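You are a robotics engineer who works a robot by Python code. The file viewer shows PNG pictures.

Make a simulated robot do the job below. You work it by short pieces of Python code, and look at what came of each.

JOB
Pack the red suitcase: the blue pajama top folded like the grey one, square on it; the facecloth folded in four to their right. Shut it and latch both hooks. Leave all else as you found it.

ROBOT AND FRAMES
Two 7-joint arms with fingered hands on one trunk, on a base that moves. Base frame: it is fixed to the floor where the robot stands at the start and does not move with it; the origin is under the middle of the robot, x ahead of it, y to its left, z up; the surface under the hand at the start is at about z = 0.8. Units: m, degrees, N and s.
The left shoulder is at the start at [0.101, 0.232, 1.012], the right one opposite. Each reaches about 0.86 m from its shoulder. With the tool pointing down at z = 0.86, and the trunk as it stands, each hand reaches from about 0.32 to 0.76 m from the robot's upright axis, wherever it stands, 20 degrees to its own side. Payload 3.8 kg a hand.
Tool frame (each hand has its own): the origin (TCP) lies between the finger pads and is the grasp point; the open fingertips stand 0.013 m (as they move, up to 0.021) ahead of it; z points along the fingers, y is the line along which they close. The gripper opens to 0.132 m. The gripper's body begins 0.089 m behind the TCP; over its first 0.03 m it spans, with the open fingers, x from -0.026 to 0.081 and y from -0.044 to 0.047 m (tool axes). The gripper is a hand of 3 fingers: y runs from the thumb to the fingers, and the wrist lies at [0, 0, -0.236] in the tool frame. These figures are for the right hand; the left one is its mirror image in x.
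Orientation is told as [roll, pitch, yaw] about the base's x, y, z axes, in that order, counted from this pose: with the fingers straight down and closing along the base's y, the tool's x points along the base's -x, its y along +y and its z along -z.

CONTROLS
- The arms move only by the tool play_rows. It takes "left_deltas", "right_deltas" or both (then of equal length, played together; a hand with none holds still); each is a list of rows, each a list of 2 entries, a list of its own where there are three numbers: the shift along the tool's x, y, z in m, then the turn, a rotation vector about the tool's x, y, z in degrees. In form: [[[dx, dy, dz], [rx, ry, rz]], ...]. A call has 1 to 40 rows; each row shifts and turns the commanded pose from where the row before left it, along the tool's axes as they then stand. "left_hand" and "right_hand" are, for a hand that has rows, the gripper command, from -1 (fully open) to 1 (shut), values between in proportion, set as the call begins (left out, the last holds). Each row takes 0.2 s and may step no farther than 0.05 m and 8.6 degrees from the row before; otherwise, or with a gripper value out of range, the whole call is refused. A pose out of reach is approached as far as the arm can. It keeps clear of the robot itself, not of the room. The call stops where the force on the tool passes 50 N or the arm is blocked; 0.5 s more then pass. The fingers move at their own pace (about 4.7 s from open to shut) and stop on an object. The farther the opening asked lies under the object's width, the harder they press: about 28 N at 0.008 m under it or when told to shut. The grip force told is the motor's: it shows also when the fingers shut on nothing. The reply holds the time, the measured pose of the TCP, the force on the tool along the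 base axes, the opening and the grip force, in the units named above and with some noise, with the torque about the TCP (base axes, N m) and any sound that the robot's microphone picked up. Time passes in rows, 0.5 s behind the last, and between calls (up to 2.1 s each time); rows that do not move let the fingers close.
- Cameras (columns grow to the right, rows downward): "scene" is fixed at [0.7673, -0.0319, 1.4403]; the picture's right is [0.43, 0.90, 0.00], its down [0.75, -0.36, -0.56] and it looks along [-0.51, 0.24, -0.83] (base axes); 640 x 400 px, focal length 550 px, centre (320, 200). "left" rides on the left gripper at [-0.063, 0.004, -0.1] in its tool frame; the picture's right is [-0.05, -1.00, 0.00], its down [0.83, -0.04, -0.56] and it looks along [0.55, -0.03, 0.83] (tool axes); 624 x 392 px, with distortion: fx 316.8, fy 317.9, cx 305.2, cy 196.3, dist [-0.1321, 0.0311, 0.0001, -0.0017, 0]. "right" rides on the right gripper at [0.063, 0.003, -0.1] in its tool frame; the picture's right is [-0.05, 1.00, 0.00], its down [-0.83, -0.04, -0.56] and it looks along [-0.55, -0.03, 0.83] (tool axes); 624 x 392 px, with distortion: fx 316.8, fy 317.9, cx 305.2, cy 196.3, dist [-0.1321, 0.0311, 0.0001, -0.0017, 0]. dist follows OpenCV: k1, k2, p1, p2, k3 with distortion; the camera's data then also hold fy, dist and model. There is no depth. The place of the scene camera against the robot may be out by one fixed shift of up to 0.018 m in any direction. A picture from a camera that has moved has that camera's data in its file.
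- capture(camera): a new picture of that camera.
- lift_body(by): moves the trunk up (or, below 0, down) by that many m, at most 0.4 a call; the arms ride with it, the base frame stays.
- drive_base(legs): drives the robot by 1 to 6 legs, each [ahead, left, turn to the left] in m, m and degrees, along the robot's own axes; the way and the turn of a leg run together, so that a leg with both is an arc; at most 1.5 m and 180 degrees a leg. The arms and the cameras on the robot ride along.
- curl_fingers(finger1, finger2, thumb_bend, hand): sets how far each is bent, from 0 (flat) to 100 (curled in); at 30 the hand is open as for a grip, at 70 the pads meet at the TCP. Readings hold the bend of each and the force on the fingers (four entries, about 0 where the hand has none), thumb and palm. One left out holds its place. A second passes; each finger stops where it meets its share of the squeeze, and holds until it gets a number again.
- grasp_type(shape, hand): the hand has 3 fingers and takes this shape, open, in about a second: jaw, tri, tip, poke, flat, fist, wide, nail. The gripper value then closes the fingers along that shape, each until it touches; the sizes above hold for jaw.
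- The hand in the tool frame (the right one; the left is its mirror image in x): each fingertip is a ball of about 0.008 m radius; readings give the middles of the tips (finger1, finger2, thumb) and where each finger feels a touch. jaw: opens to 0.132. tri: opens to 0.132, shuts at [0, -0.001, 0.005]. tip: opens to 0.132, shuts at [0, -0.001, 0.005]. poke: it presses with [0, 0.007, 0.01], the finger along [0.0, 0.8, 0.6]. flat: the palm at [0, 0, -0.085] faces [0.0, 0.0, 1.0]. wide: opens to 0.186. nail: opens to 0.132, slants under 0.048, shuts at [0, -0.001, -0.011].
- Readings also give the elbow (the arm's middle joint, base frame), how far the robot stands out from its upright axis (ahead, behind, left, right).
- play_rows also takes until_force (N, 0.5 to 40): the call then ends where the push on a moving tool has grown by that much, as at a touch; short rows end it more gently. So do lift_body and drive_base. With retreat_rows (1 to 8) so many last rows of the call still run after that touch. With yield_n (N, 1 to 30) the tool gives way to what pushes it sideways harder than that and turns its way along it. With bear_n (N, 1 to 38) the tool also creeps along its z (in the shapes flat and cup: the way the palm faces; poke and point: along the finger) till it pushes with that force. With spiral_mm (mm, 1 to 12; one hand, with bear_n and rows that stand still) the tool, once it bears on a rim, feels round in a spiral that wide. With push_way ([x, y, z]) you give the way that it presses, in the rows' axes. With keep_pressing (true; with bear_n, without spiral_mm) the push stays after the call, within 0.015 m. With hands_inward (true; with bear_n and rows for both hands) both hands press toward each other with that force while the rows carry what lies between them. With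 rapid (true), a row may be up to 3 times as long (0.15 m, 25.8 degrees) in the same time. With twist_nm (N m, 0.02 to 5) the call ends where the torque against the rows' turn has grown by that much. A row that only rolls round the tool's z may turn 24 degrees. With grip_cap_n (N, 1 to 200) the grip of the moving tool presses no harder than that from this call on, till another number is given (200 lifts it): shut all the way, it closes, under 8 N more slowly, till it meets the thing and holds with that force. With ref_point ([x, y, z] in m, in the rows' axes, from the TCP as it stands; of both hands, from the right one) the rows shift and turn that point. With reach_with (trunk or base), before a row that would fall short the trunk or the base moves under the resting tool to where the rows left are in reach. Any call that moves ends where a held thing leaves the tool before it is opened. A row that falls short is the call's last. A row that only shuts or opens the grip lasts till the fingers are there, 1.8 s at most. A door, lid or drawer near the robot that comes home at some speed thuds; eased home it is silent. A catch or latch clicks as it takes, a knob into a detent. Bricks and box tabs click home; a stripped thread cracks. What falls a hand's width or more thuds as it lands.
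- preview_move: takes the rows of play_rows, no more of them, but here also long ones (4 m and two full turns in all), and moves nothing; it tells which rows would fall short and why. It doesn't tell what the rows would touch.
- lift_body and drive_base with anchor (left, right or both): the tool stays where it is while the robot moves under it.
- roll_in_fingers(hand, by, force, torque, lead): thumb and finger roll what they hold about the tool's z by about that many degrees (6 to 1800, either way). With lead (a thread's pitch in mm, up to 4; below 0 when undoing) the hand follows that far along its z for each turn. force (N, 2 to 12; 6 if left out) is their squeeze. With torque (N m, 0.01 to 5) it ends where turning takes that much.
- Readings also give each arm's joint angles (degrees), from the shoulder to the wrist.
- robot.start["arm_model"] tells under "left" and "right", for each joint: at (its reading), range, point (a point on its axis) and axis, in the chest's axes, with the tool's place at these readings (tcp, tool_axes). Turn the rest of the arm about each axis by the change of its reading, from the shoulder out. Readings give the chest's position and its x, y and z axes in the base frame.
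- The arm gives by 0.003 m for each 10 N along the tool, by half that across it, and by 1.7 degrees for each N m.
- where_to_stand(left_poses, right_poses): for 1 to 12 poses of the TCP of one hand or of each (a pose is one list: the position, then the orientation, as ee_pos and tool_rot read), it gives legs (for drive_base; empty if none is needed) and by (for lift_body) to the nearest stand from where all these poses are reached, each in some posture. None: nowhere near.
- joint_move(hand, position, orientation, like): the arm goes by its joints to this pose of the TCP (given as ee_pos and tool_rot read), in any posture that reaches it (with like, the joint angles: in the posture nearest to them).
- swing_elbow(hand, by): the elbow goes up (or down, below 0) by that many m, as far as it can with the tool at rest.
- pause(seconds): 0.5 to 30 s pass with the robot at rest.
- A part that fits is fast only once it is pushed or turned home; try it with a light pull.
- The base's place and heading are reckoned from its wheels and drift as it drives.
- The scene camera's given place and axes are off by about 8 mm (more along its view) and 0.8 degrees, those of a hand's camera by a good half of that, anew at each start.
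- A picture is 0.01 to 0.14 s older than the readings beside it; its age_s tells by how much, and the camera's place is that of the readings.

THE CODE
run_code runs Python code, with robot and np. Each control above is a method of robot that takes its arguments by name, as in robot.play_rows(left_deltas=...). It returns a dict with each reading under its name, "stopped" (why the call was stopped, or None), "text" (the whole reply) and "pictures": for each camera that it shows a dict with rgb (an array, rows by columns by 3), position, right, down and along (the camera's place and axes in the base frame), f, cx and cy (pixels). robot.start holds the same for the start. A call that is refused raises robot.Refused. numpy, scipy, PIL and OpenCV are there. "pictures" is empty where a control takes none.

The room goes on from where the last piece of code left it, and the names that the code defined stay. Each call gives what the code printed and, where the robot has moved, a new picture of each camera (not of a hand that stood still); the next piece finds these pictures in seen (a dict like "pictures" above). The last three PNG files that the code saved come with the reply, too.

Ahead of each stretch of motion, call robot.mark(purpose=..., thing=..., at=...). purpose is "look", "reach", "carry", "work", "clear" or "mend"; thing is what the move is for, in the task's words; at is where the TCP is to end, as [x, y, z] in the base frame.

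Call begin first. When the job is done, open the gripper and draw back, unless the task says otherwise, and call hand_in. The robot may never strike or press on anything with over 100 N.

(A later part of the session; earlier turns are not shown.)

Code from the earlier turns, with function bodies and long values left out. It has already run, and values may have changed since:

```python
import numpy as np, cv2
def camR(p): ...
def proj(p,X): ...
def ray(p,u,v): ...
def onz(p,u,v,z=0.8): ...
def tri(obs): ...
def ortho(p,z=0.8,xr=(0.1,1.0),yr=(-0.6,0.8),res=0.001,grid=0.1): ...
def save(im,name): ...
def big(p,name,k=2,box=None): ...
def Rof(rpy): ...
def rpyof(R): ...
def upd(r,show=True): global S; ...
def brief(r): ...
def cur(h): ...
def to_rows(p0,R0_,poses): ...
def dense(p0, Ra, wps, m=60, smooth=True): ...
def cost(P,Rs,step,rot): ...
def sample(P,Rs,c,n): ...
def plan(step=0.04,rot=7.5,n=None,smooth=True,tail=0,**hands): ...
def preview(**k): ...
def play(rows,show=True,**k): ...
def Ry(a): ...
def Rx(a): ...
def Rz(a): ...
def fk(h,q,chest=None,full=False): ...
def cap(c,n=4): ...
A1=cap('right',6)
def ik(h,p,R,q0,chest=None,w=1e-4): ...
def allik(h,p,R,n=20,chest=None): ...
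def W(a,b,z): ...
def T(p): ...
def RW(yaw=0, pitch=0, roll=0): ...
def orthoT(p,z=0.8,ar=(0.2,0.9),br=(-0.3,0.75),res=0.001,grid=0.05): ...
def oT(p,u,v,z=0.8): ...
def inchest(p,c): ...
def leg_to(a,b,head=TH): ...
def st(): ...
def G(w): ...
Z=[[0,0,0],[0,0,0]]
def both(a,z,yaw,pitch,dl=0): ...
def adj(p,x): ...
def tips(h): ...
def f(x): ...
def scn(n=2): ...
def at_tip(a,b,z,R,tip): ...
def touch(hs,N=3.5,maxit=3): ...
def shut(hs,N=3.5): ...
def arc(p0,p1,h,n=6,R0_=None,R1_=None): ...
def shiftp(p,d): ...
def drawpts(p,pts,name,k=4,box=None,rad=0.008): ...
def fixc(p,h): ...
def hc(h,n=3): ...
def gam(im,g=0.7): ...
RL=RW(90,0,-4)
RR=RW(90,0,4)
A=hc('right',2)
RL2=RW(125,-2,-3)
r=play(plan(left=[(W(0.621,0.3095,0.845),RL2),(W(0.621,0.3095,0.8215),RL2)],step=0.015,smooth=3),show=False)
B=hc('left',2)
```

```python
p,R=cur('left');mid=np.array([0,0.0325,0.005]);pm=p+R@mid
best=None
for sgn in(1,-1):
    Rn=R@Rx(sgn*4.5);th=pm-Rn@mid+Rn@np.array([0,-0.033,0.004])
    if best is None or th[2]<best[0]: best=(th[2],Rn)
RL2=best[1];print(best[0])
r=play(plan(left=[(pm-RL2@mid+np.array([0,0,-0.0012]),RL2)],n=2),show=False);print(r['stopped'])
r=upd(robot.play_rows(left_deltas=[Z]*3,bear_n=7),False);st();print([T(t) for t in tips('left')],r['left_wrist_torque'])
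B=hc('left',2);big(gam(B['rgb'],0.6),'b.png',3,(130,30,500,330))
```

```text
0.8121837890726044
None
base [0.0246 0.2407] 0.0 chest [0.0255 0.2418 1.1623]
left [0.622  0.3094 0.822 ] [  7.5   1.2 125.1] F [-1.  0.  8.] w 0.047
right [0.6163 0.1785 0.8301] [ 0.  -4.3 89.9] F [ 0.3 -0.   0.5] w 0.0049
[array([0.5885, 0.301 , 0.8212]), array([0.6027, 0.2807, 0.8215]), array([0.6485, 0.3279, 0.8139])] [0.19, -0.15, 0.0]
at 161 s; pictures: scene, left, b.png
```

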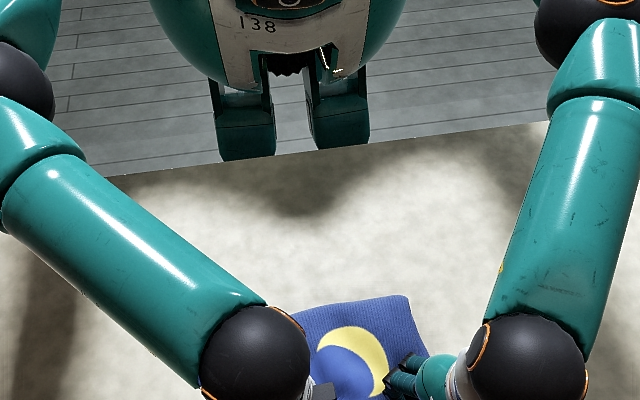

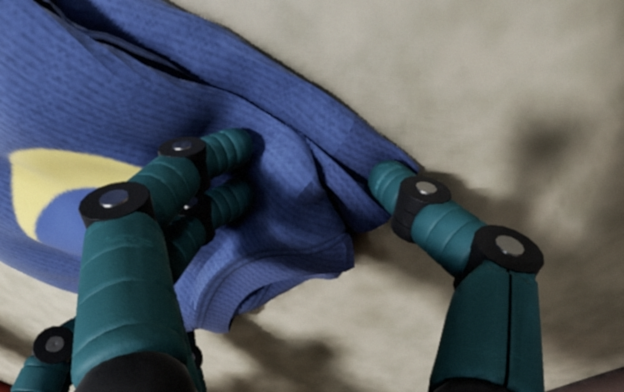

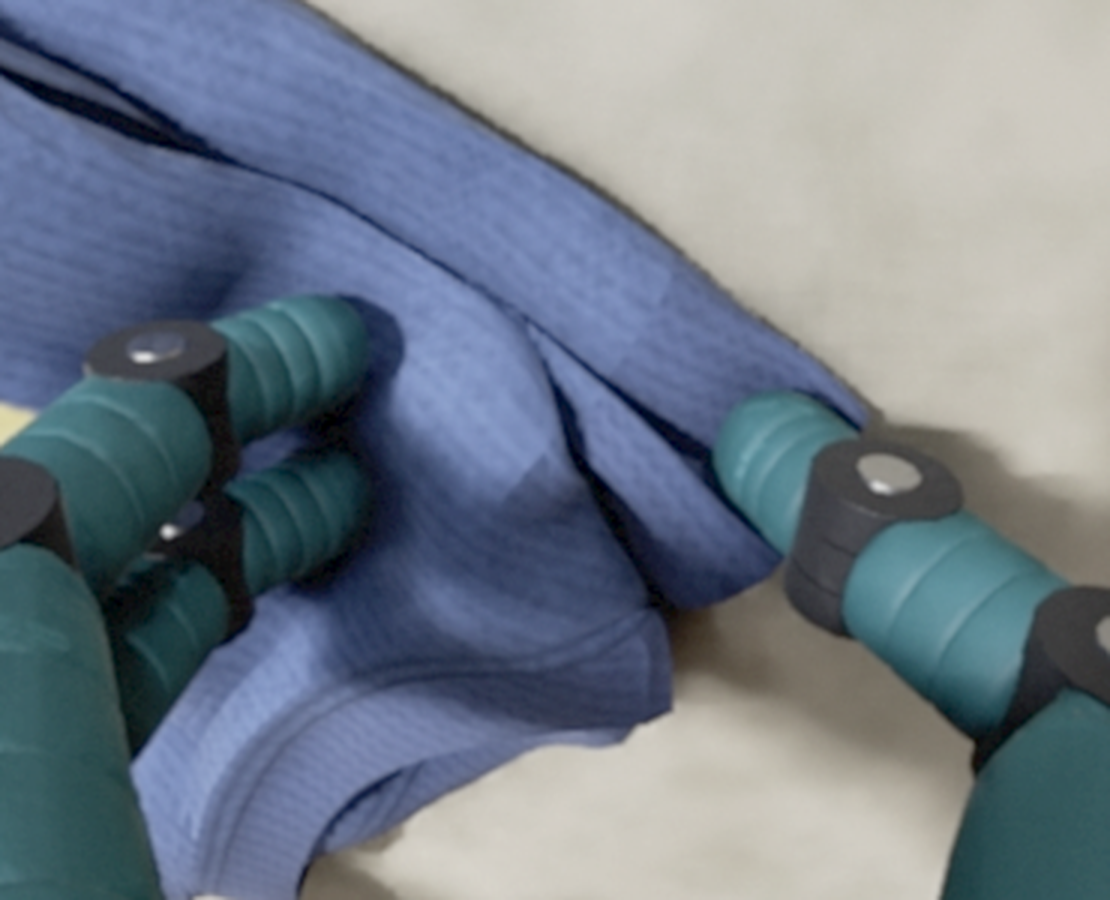

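```python
p,R=cur('left')
r=play(plan(left=[(p+np.array([0,0,-0.003]),R)],n=8,tail=3),show=False,left_hand=1);st();print(r['stopped'],r['left_fingertips'],r['left_gripper_force'])
robot.mark(purpose='carry',thing='folded blue pajama top',at=W(0.51,-0.49,0.86).tolist())
RL3=RW(120,0,-4)
r=play(plan(left=[(W(0.615,0.307,0.866),RL3)],right=[(W(0.613,0.178,0.866),RR)],step=0.012),show=False);st();print(r['stopped'])
A=hc('right',2);B=hc('left',2)
big(gam(A['rgb'],0.6),'a.png',2.8,(150,30,600,392));big(gam(B['rgb'],0.6),'b.png',2.8,(20,0,470,362))
```

```text
base [0.0246 0.2406] 0.0 chest [0.0254 0.2416 1.1623]
left [0.6204 0.3077 0.8204] [  8.    1.3 125. ] F [-1.8 -2.1 10.1] w 0.0029
right [0.6161 0.1785 0.8299] [ 0.1 -4.3 89.9] F [0.5 0.2 0.2] w 0.0049
None [[-0.012, 0.0119, 0.0061], [0.0118, 0.0143, 0.0047], [-0.0006, -0.0065, 0.0041]] 27.9
base [0.0246 0.2407] 0.0 chest [0.0262 0.2417 1.1624]
left [0.6149 0.3087 0.8609] [  1.6   3.4 120.1] F [-0.3 -0.8 -0.1] w 0.0025
right [0.6133 0.1787 0.8661] [ 0.  -4.3 89.9] F [ 0.1  0.1 -0.5] w 0.0049
None
at 168 s; pictures: scene, right, left, a.png, b.png
```

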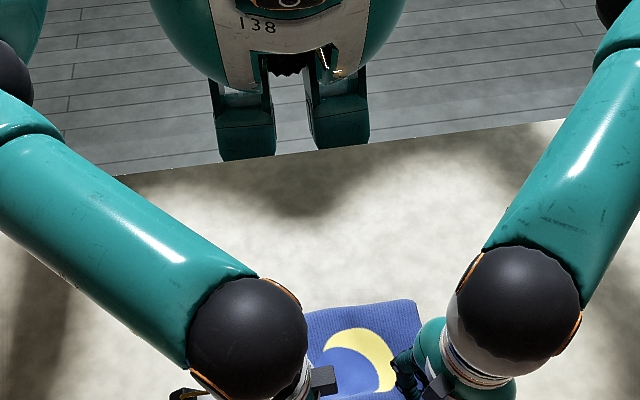

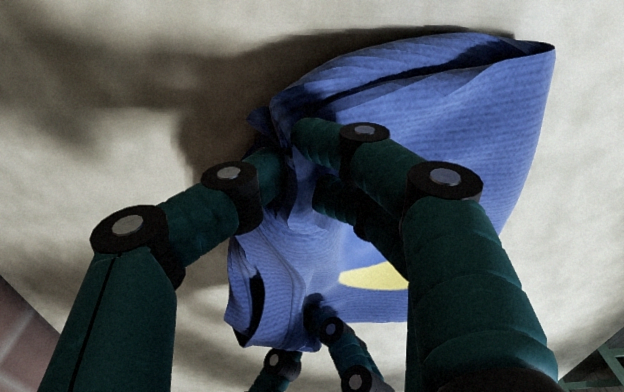

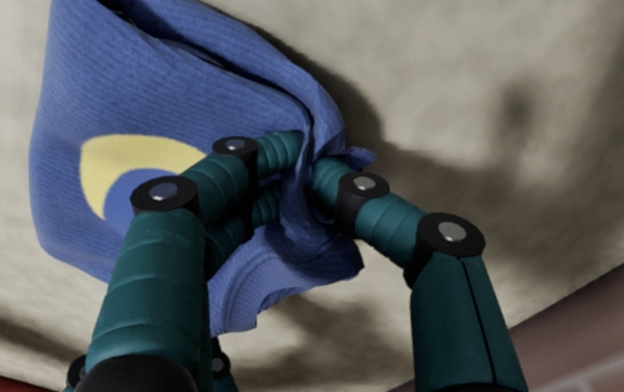

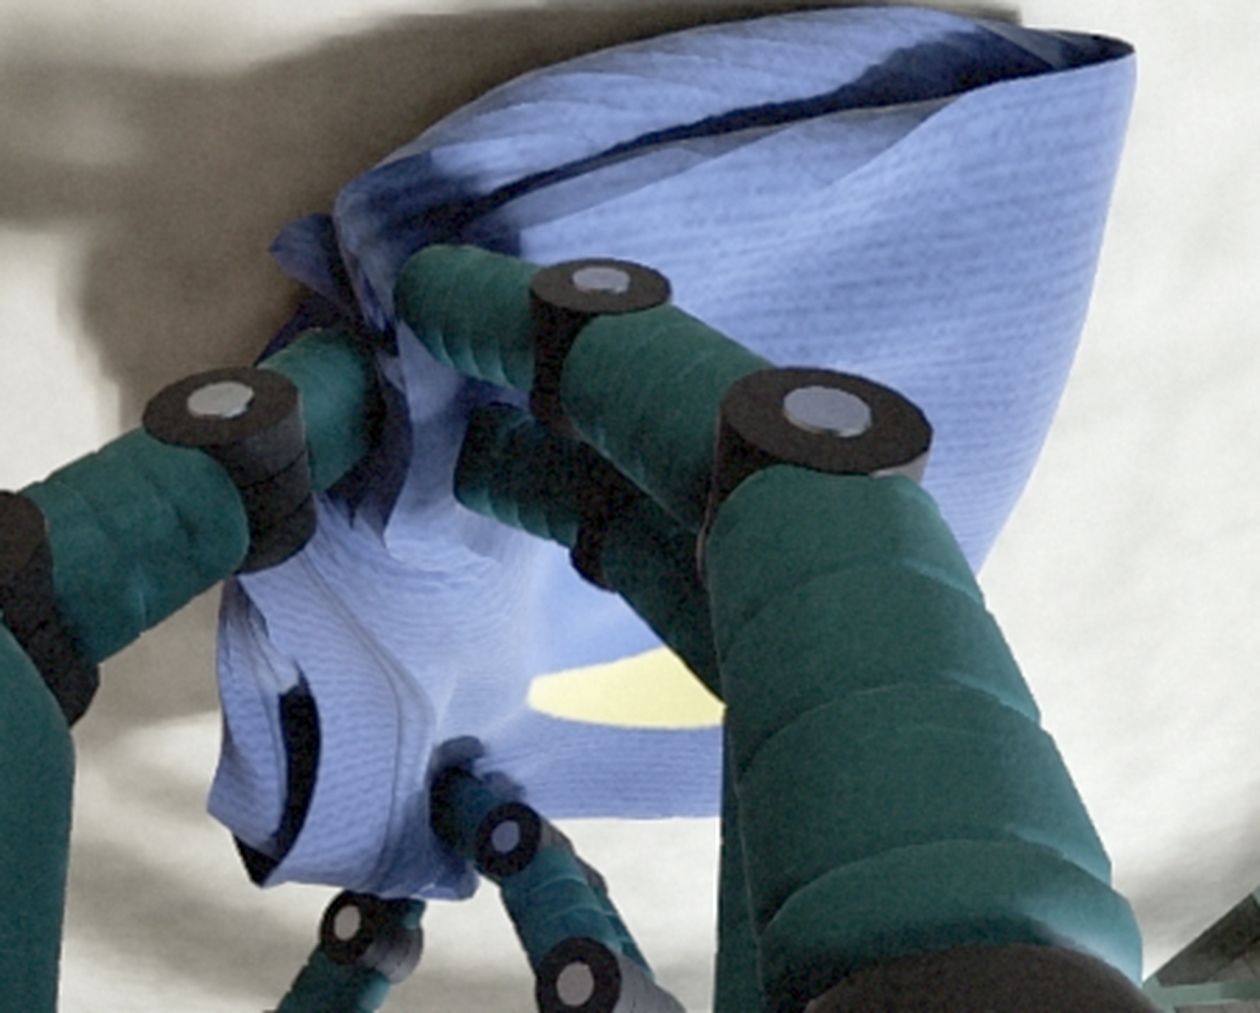

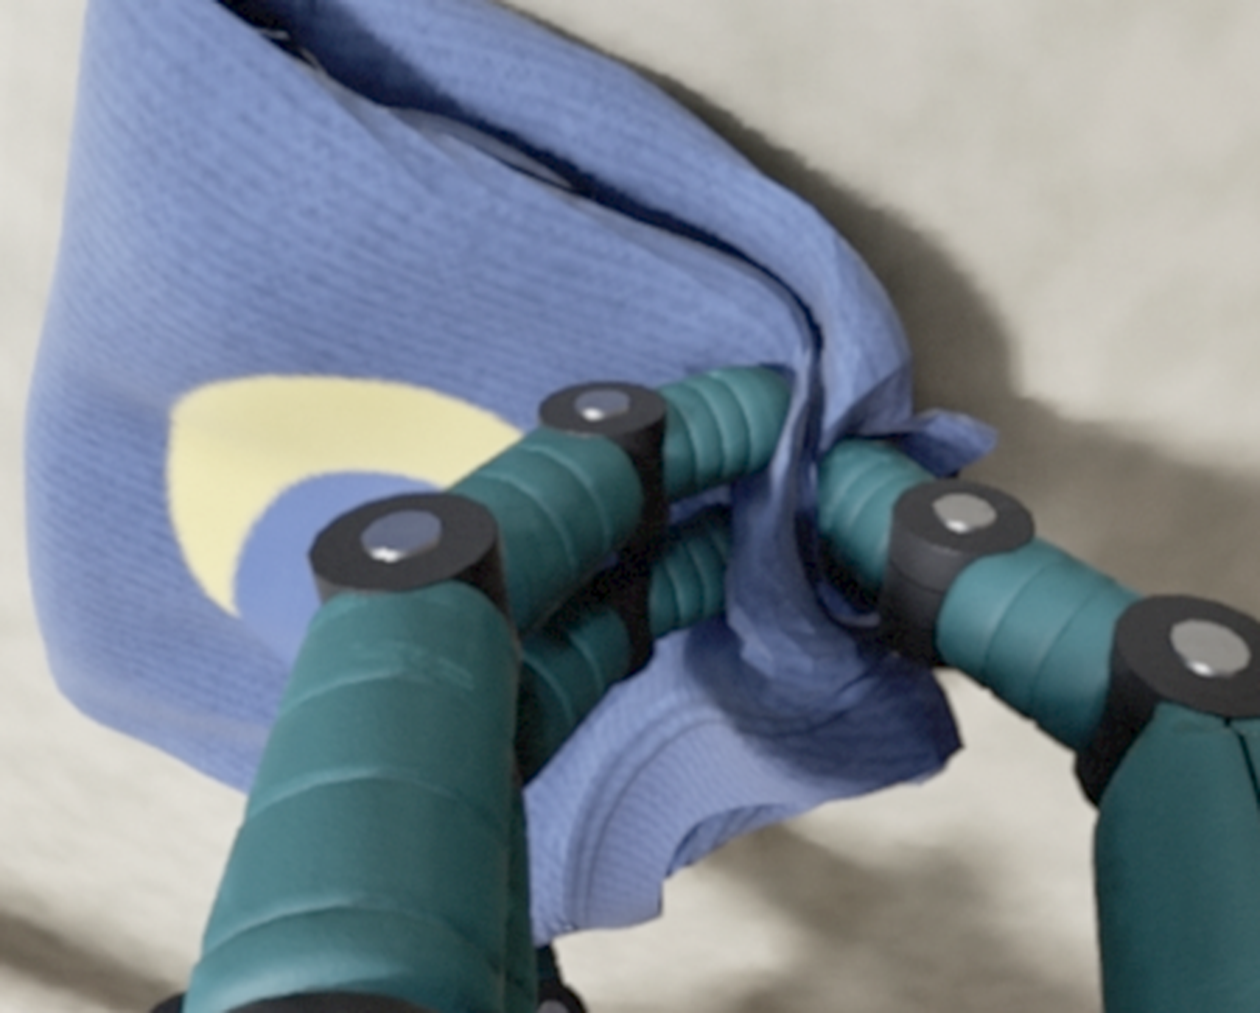

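```python
def pk(a,z,pitch,bc=0.2425,hw=0.065,yl=115): return (W(a,bc+hw,z),RW(yl,pitch,-4)),(W(a,bc-hw,z),RW(90,pitch,4))
ws=[pk(0.58,0.93,4),pk(0.52,0.99,8),pk(0.45,1.06,10)]
rows=plan(left=[w[0] for w in ws],right=[w[1] for w in ws],step=0.025,smooth=15);r=preview(**rows)
if 'every row' in r['text']:
    r=play(rows,show=False);st();print(r['stopped'],r['stands out'])
```

```text
every row is in reach
left fingertips at the last pose, as now bent (base frame): [[0.506, 0.184, 1.052], [0.506, 0.16, 1.055], [0.525, 0.175, 1.057]]
right fingertips at the last pose, as now bent (base frame): [[0.474, 0.039, 1.053], [0.475, 0.064, 1.055], [0.492, 0.047, 1.057]]
base [0.0245 0.2407] 0.0 chest [0.0262 0.2416 1.1622]
left [0.451  0.308  1.0601] [ -7.4   7.6 114.2] F [ 0.3 -0.8 -0.7] w 0.0025
right [0.4502 0.1775 1.0597] [-10.1  -3.5  90.8] F [ 0.3 -0.1 -0.6] w 0.0049
None [0.48, 0.28, 0.43, 0.43]
at 170 s; pictures: scene, right, left
```

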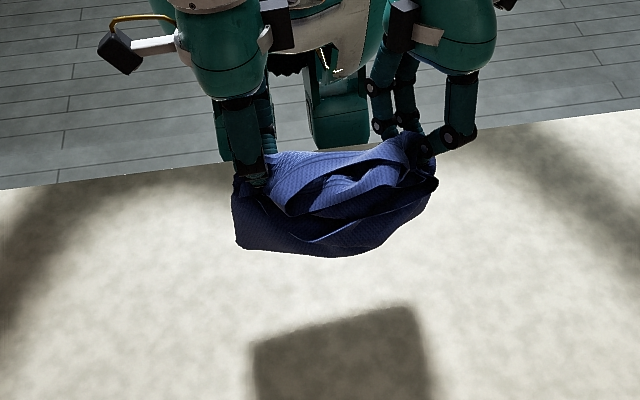

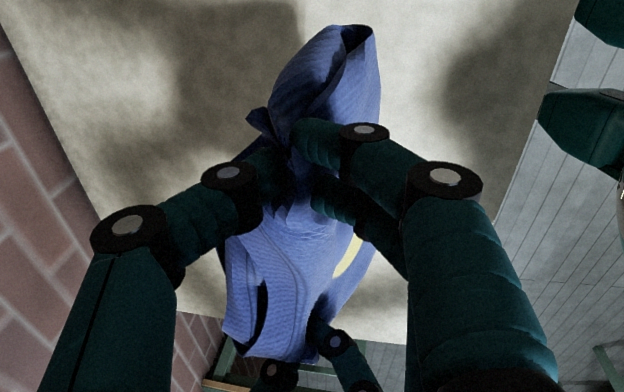

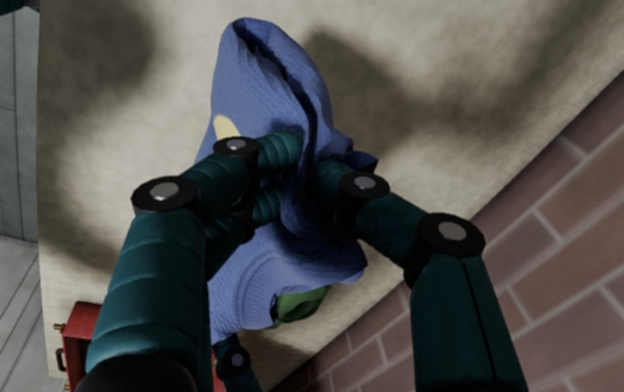

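```python
A=hc('right',1);SC=scn(1)
X,e=tri([(A,362,27),(SC,238,244)]);print(T(X),e)
if T(X)[2]>0.89:
    lg=leg_to(-0.04,-0.415);print(lg)
    r=upd(robot.drive_base(legs=[lg]));st()
```

```text
[0.4324 0.1457 0.9109] [0.004833779940747384, 0.004833779940747395]
[-0.06447859751886173, -0.6557041716786595, 0.0]
t 179.3 stopped: None
  left [0.2715, -0.4509, 1.0597] [-7.4, 7.5, 98.5] F [-0.5, -0.7, -0.6] w 0.0025 g 28.2 q [110.3, 55.4, -70.2, 113.6, -81.5, 88.1, 108.1]
  right [0.2355, -0.5768, 1.0592] [-10.0, -3.4, 75.1] F [0.2, -0.2, -0.3] w 0.0049 g 27.9 q [102.8, 51.8, -60.3, 113.3, 94.2, -96.1, -95.8]
base [-0.0448 -0.4301] 0.09999999999999964 chest [-0.0412 -0.4275  1.1622]
left [ 0.3834 -0.3606  1.0597] [ -7.4   7.5 114.2] F [-0.3 -0.8 -0.6] w 0.0025
right [ 0.3828 -0.4916  1.0592] [-10.   -3.4  90.8] F [ 0.2 -0.1 -0.3] w 0.0049
at 179 s; pictures: scene, right, left
```

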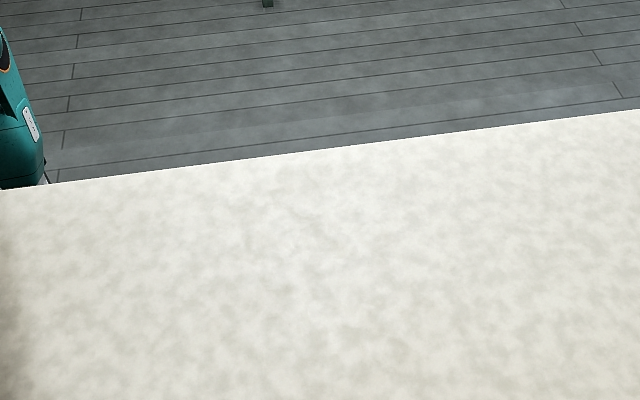

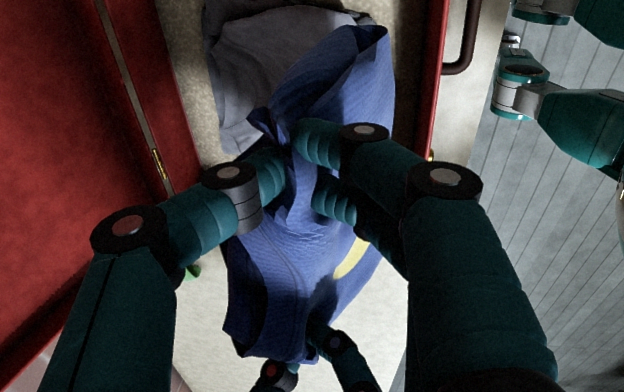

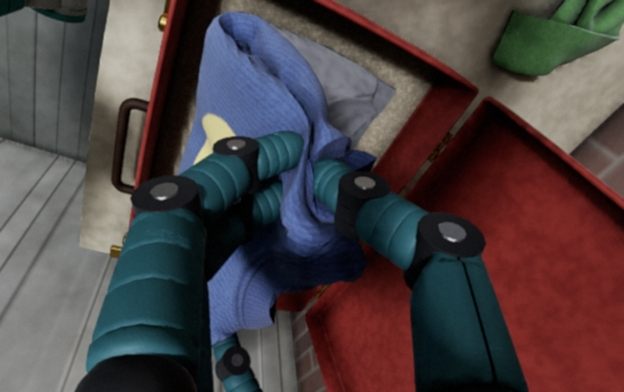

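```python
A=hc('right',4);B=hc('left',4);A6,B6=A,B
print('grey far-left',oT(B,395,89,0.808),'rim BL',oT(B,479,89,0.875))
o1=gam(orthoT(B,z=0.812,ar=(0.24,0.66),br=(-0.62,-0.24),res=0.0006,grid=0.02),0.6);o2=gam(orthoT(A,z=0.812,ar=(0.24,0.66),br=(-0.62,-0.24),res=0.0006,grid=0.02),0.6)
save(np.hstack([o1,o2]),'c.png')
# lid left edge: intersect with plane b = side wall
def onb(p,u,v,b):
    o=T(p['position']);d=T(ray(p,u,v));return o+d*(b-o[1])/d[1]
def ona(p,u,v,a):
    o=T(p['position']);d=T(ray(p,u,v));return o+d*(a-o[0])/d[0]
bl_=oT(B,479,89,0.875)[1]
print('lid left rim',[onb(B,u,v,bl_) for u,v in[(487,97),(560,146),(623,196)]])
print('lid left rim from right cam',[onb(A,u,v,bl_) for u,v in[(85,275),(0,385)]])
print('A1',[onb(fixc(A1,'right'),u,v,-0.29) for u,v in[(361,217),(400,310),(432,391)]])
```

```text
grey far-left [ 0.5363 -0.3615  0.808 ] rim BL [ 0.5779 -0.3075  0.875 ]
lid left rim [array([ 0.5399, -0.3075,  0.9319]), array([ 1.2299, -0.3075,  0.5503]), array([ 1.9626, -0.3075,  0.4463])]
lid left rim from right cam [array([ 0.6391, -0.3075,  0.9994]), array([ 0.6329, -0.3075,  1.1152])]
A1 [array([ 0.5959, -0.29  ,  0.8807]), array([ 0.6265, -0.29  ,  1.0221]), array([ 0.6448, -0.29  ,  1.1115])]
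at 179 s; pictures: c.png
```

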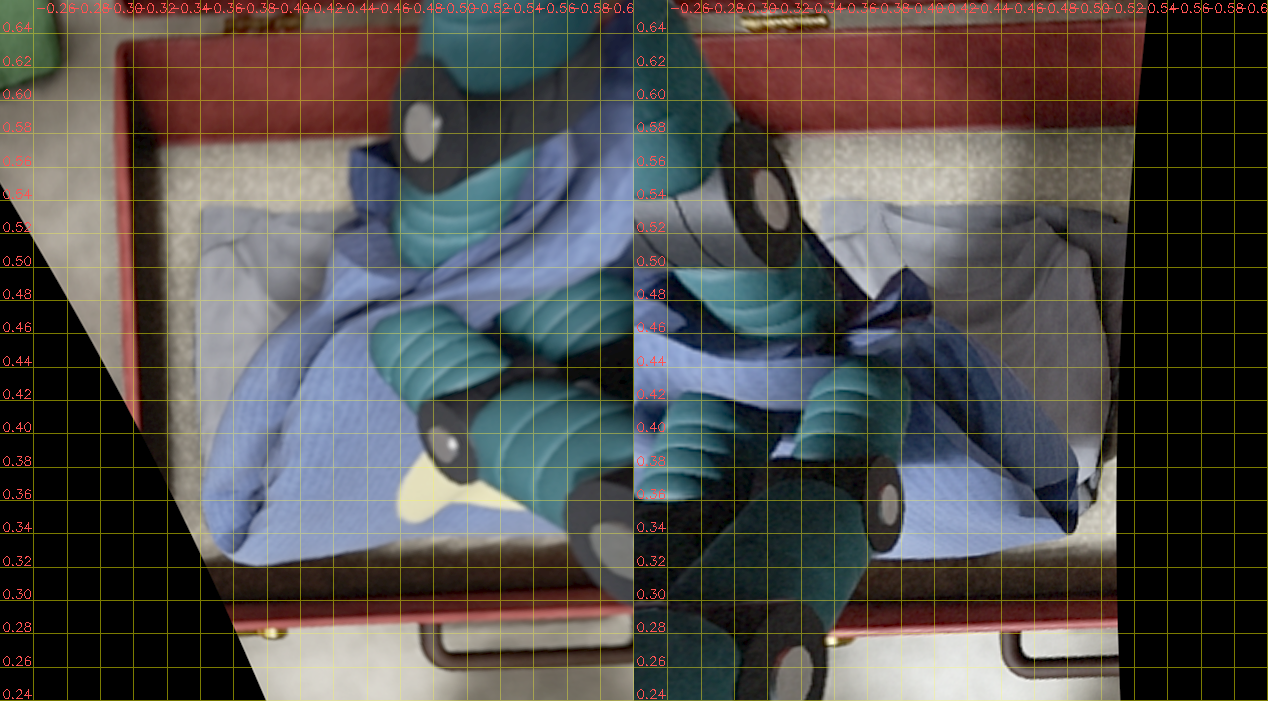

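```python
bc=-0.444
robot.mark(purpose='carry',thing='folded blue pajama top onto the grey one',at=W(0.478,bc-0.065,0.853).tolist())
ws=[pk(0.372,1.02,9,bc),pk(0.368,0.99,8,bc),pk(0.38,0.968,7,bc),pk(0.425,0.928,4,bc),pk(0.46,0.882,2,bc),pk(0.472,0.862,0,bc,yl=120)]
rows=plan(left=[w[0] for w in ws],right=[w[1] for w in ws],step=0.016,smooth=5);r=preview(**rows)
if 'every row' in r['text']:
    r=play(rows,show=False);st();print(r['stopped'])
    A=hc('right',2);B=hc('left',2)
    o1=gam(orthoT(B,z=0.84,ar=(0.28,0.60),br=(-0.60,-0.29),res=0.0005,grid=0.02),0.6);o2=gam(orthoT(A,z=0.84,ar=(0.28,0.60),br=(-0.60,-0.29),res=0.0005,grid=0.02),0.6)
    save(np.hstack([o1,o2]),'c.png')
```

```text
every row is in reach
left fingertips at the last pose, as now bent (base frame): [[0.338, -0.484, 0.857], [0.342, -0.508, 0.858], [0.358, -0.491, 0.858]]
right fingertips at the last pose, as now bent (base frame): [[0.308, -0.627, 0.856], [0.309, -0.603, 0.86], [0.326, -0.62, 0.858]]
base [-0.0448 -0.4302] 0.09999999999999964 chest [-0.0412 -0.4272  1.1622]
left [ 0.4715 -0.3786  0.8628] [  2.    3.7 120. ] F [-0.6 -0.8  0.9] w 0.0025
right [ 0.4719 -0.5084  0.8615] [ 0.1 -4.1 90.2] F [ 0.1 -0.1  0.1] w 0.005
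None
at 184 s; pictures: scene, right, left, c.png
```

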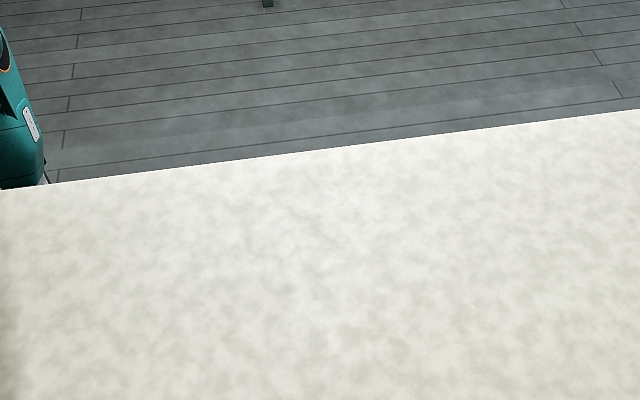

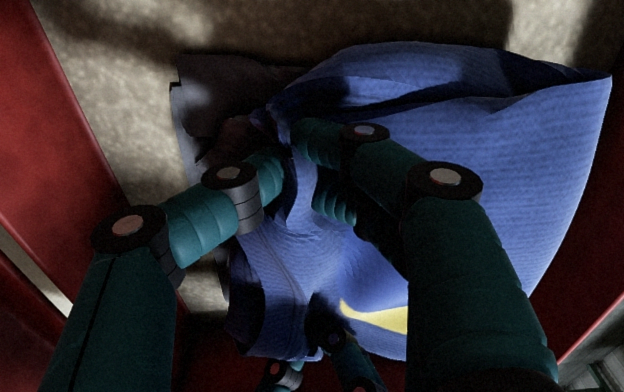

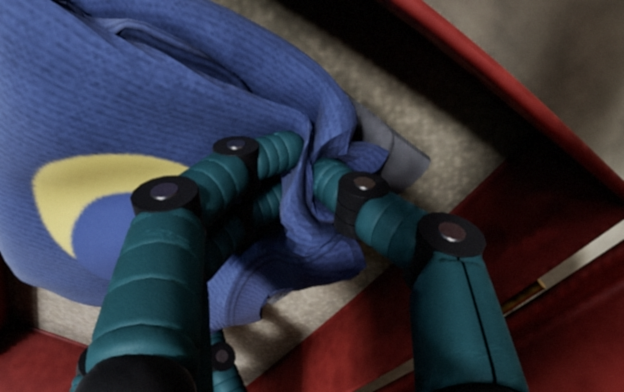

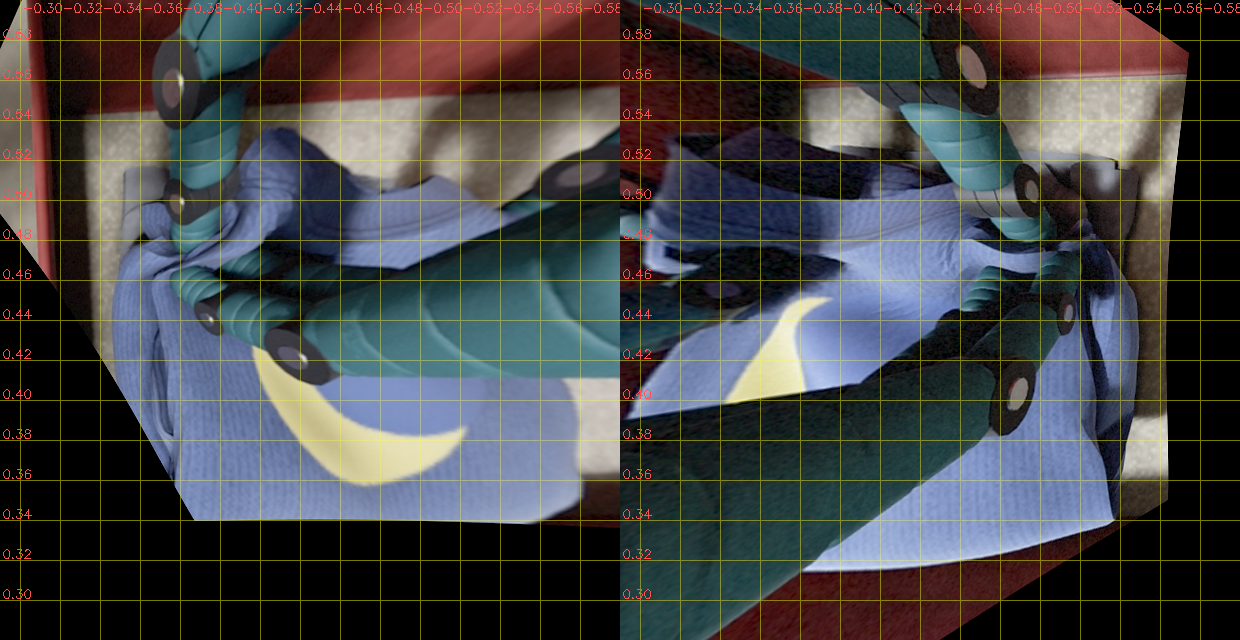

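```python
w=pk(0.474,0.855,0,bc,yl=120)
r=play(plan(left=[(W(0.474,bc+0.065,0.859),w[0][1])],right=[(W(0.474,bc-0.065,0.853),w[1][1])],step=0.006),show=False);st()
robot.mark(purpose='clear',thing='folded blue pajama top',at=W(0.47,bc-0.09,0.95).tolist())
rows=plan(left=[(W(0.49,bc+0.068,0.859),w[0][1])],right=[(W(0.492,bc-0.066,0.853),w[1][1])],n=8,tail=2)
r=play(rows,show=False,left_hand=G(0.045),right_hand=G(0.042));st();print(r['stopped'])
rows=plan(left=[(W(0.49,bc+0.07,0.89),w[0][1]),(W(0.45,bc+0.10,0.97),RW(95,0,0))],right=[(W(0.492,bc-0.068,0.885),w[1][1]),(W(0.45,bc-0.10,0.97),RW(90,0,0))],step=0.025,smooth=8)
r=play(rows,show=False);st();print(r['stopped'])
A=hc('right',3);B=hc('left',3);big(gam(A['rgb'],0.6),'a.png',2.8,(150,0,600,362));big(gam(B['rgb'],0.6),'b.png',2.8,(20,0,470,362))
o1=gam(orthoT(B,z=0.845,ar=(0.28,0.60),br=(-0.60,-0.29),res=0.0005,grid=0.02),0.6);o2=gam(orthoT(A,z=0.845,ar=(0.28,0.60),br=(-0.60,-0.29),res=0.0005,grid=0.02),0.6)
save(np.hstack([o1,o2]),'c.png')
```

```text
base [-0.0448 -0.4302] 0.09999999999999964 chest [-0.0415 -0.4272  1.1621]
left [ 0.4741 -0.3788  0.8591] [  2.3   3.4 120. ] F [-1.1 -0.6  2. ] w 0.0025
right [ 0.474  -0.5093  0.8547] [-0.1 -4.1 90.1] F [0.1 0.5 1.5] w 0.005
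base [-0.0448 -0.4302] 0.09999999999999964 chest [-0.0412 -0.4273  1.162 ]
left [ 0.4902 -0.3768  0.8585] [  1.9   3.3 120.3] F [-0.4 -0.7  0.7] w 0.0257
right [ 0.4916 -0.5095  0.8526] [ 0.  -4.1 89.6] F [-0.5 -0.2  1. ] w 0.0301
None
base [-0.0448 -0.4302] 0.09999999999999964 chest [-0.0413 -0.4272  1.1624]
left [ 0.4495 -0.3442  0.9695] [ 0.   0.1 95. ] F [ 0.2 -0.4  0.1] w 0.0457
right [ 0.4505 -0.544   0.9694] [-0.2  0.  90. ] F [ 0.2 -0.1 -0.2] w 0.0423
None
at 191 s; pictures: scene, right, left, a.png, b.png, c.png
```

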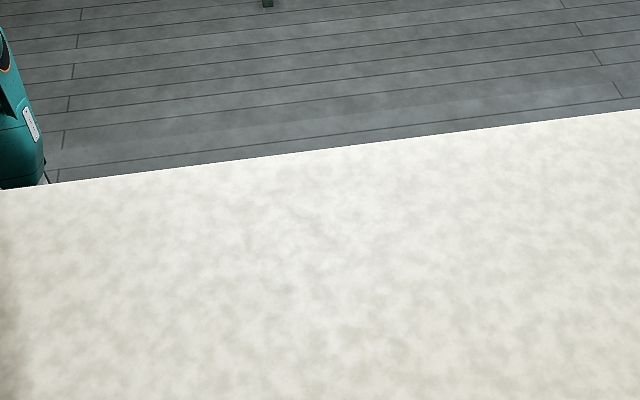

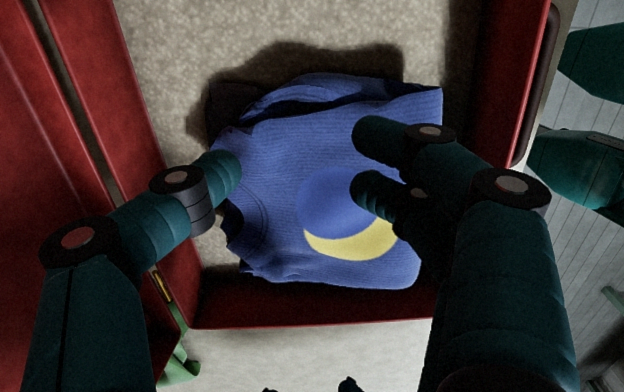

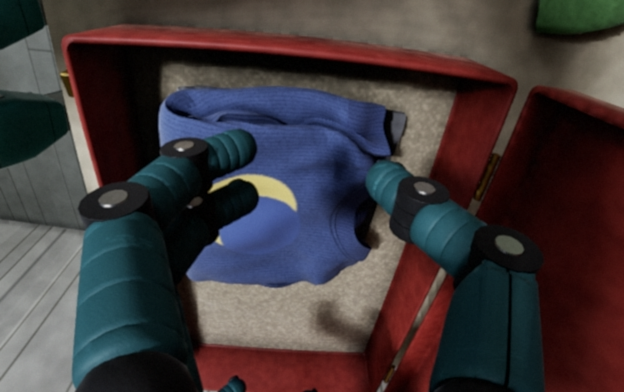

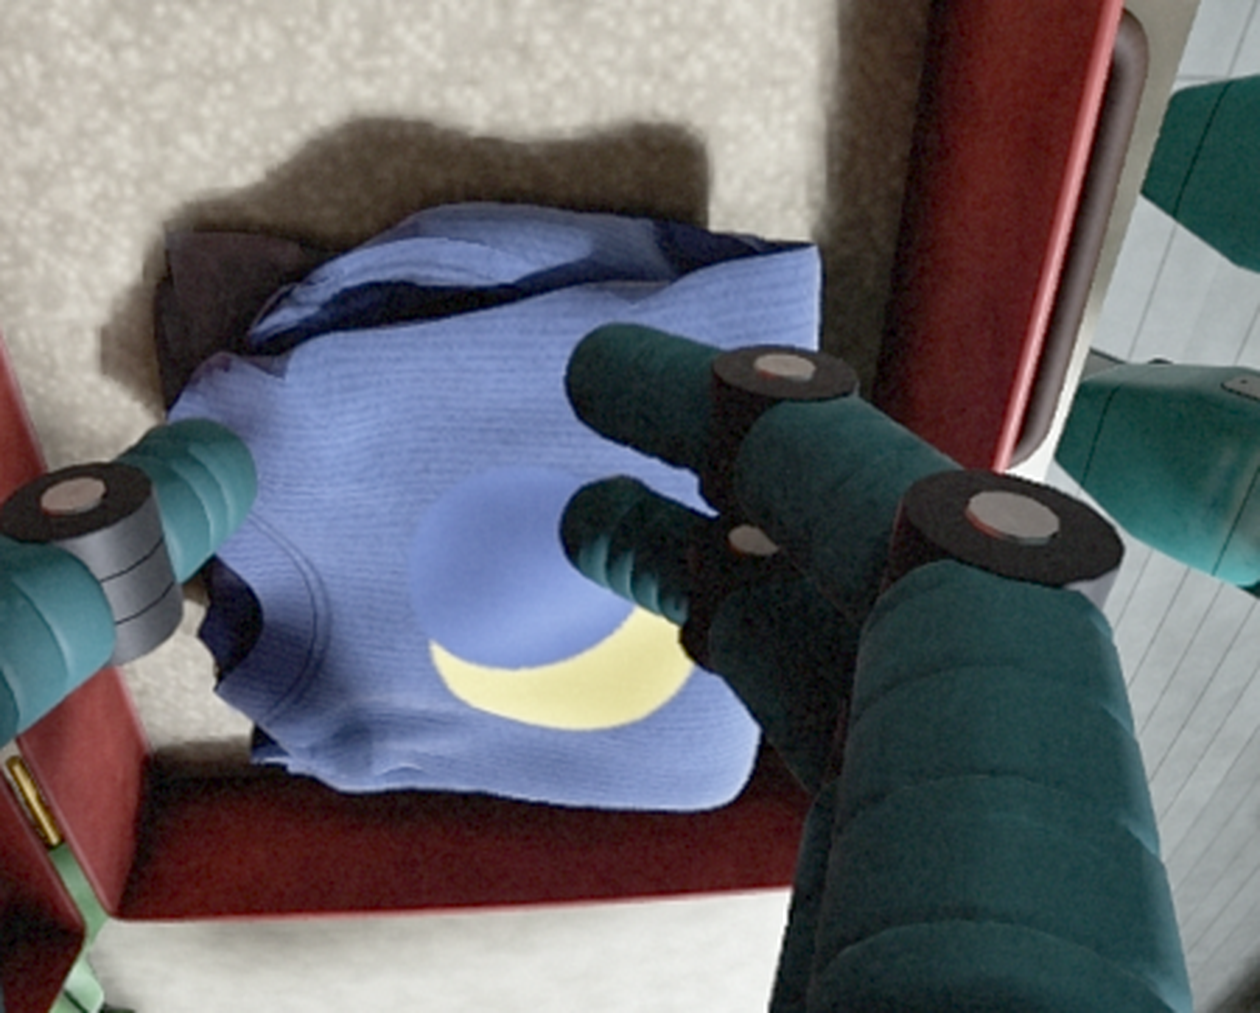

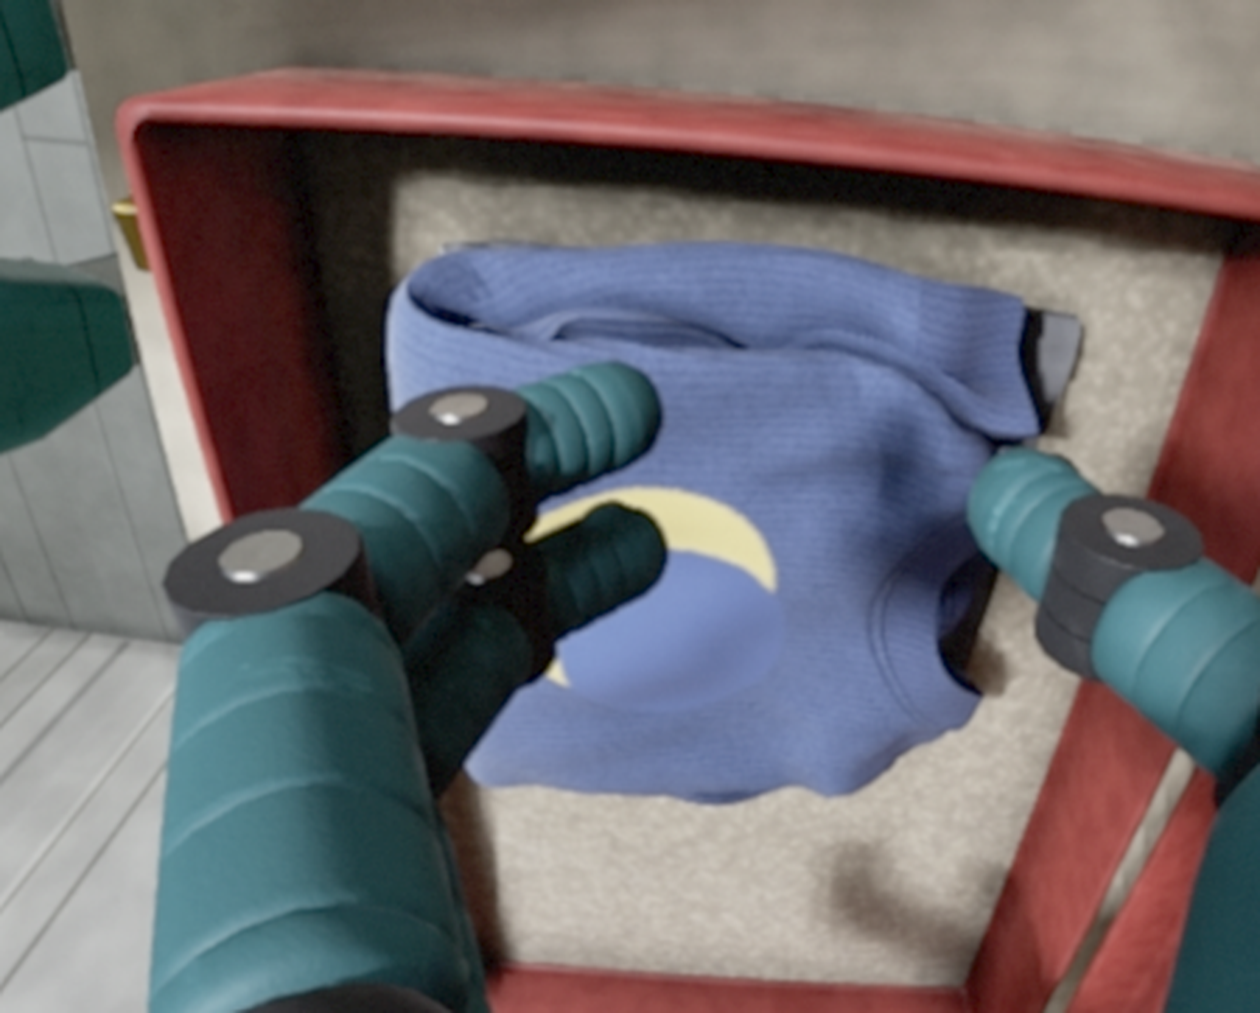

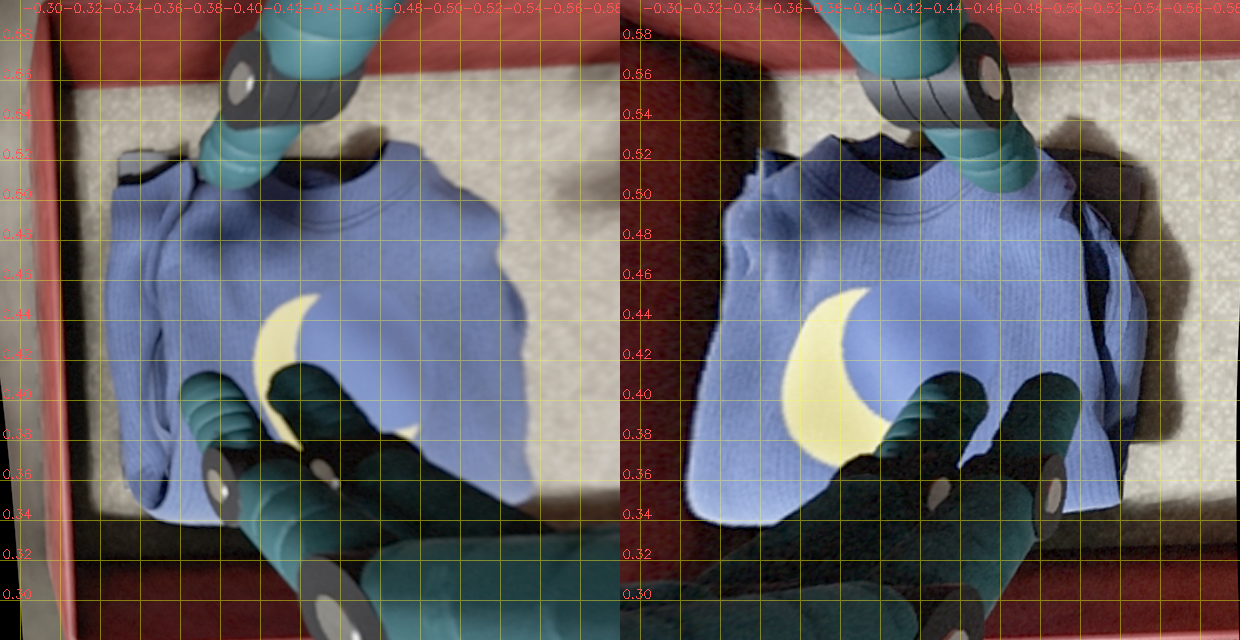

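```python
A7,B7=A,B
robot.mark(purpose='reach',thing='facecloth',at=W(0.62,-0.2,0.82).tolist())
lg=leg_to(-0.02,-0.05);print(lg)
r=upd(robot.drive_base(legs=[lg]),False);st();print(r['stopped'])
wr=[(W(0.48,-0.165,0.97),RW(45)),(W(0.53,-0.16,0.95),RW(0))]
wl=[(W(0.45,0.13,0.97),RW(92))]
rows=plan(right=wr,left=wl,rot=8.3);r=preview(**rows)
if 'every row' in r['text']:
    r=play(rows,show=False,right_hand=G(0.06));st()
    A=hc('right',4);big(gam(A['rgb'],0.7),'a.png',2.2)
    save(gam(orthoT(A,z=0.812,ar=(0.56,0.82),br=(-0.32,0.0),res=0.0003,grid=0.02),0.7),'c.png')
```

```text
[0.025099702659536722, 0.3801411425755148, -0.09999999999999964]
base [-0.0197 -0.0314] 0.5 chest [-0.0187 -0.0338  1.1624]
left [0.4707 0.0542 0.9696] [ 0.   0.1 95.7] F [-0.1 -0.7 -0.1] w 0.0457
right [ 0.4738 -0.1454  0.9696] [-0.1  0.1 90.7] F [ 0.3 -0.1  0. ] w 0.0423
None
every row is in reach
left fingertips at the last pose, as now bent (base frame): [[0.442, 0.022, 0.965], [0.436, -0.001, 0.965], [0.499, -0.004, 0.966]]
right fingertips at the last pose, as now bent (base frame): [[0.463, -0.267, 0.945], [0.486, -0.273, 0.945], [0.459, -0.327, 0.946]]
base [-0.0198 -0.0313] 0.5 chest [-0.0185 -0.034   1.1621]
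left [0.4503 0.1301 0.9696] [ 0.   0.1 92. ] F [-0.  -0.7  0. ] w 0.0457
right [ 0.5301 -0.1599  0.9499] [-0.2  0.1  0. ] F [-0.  -0.2 -0.2] w 0.0592
at 198 s; pictures: scene, right, left, a.png, c.png
```

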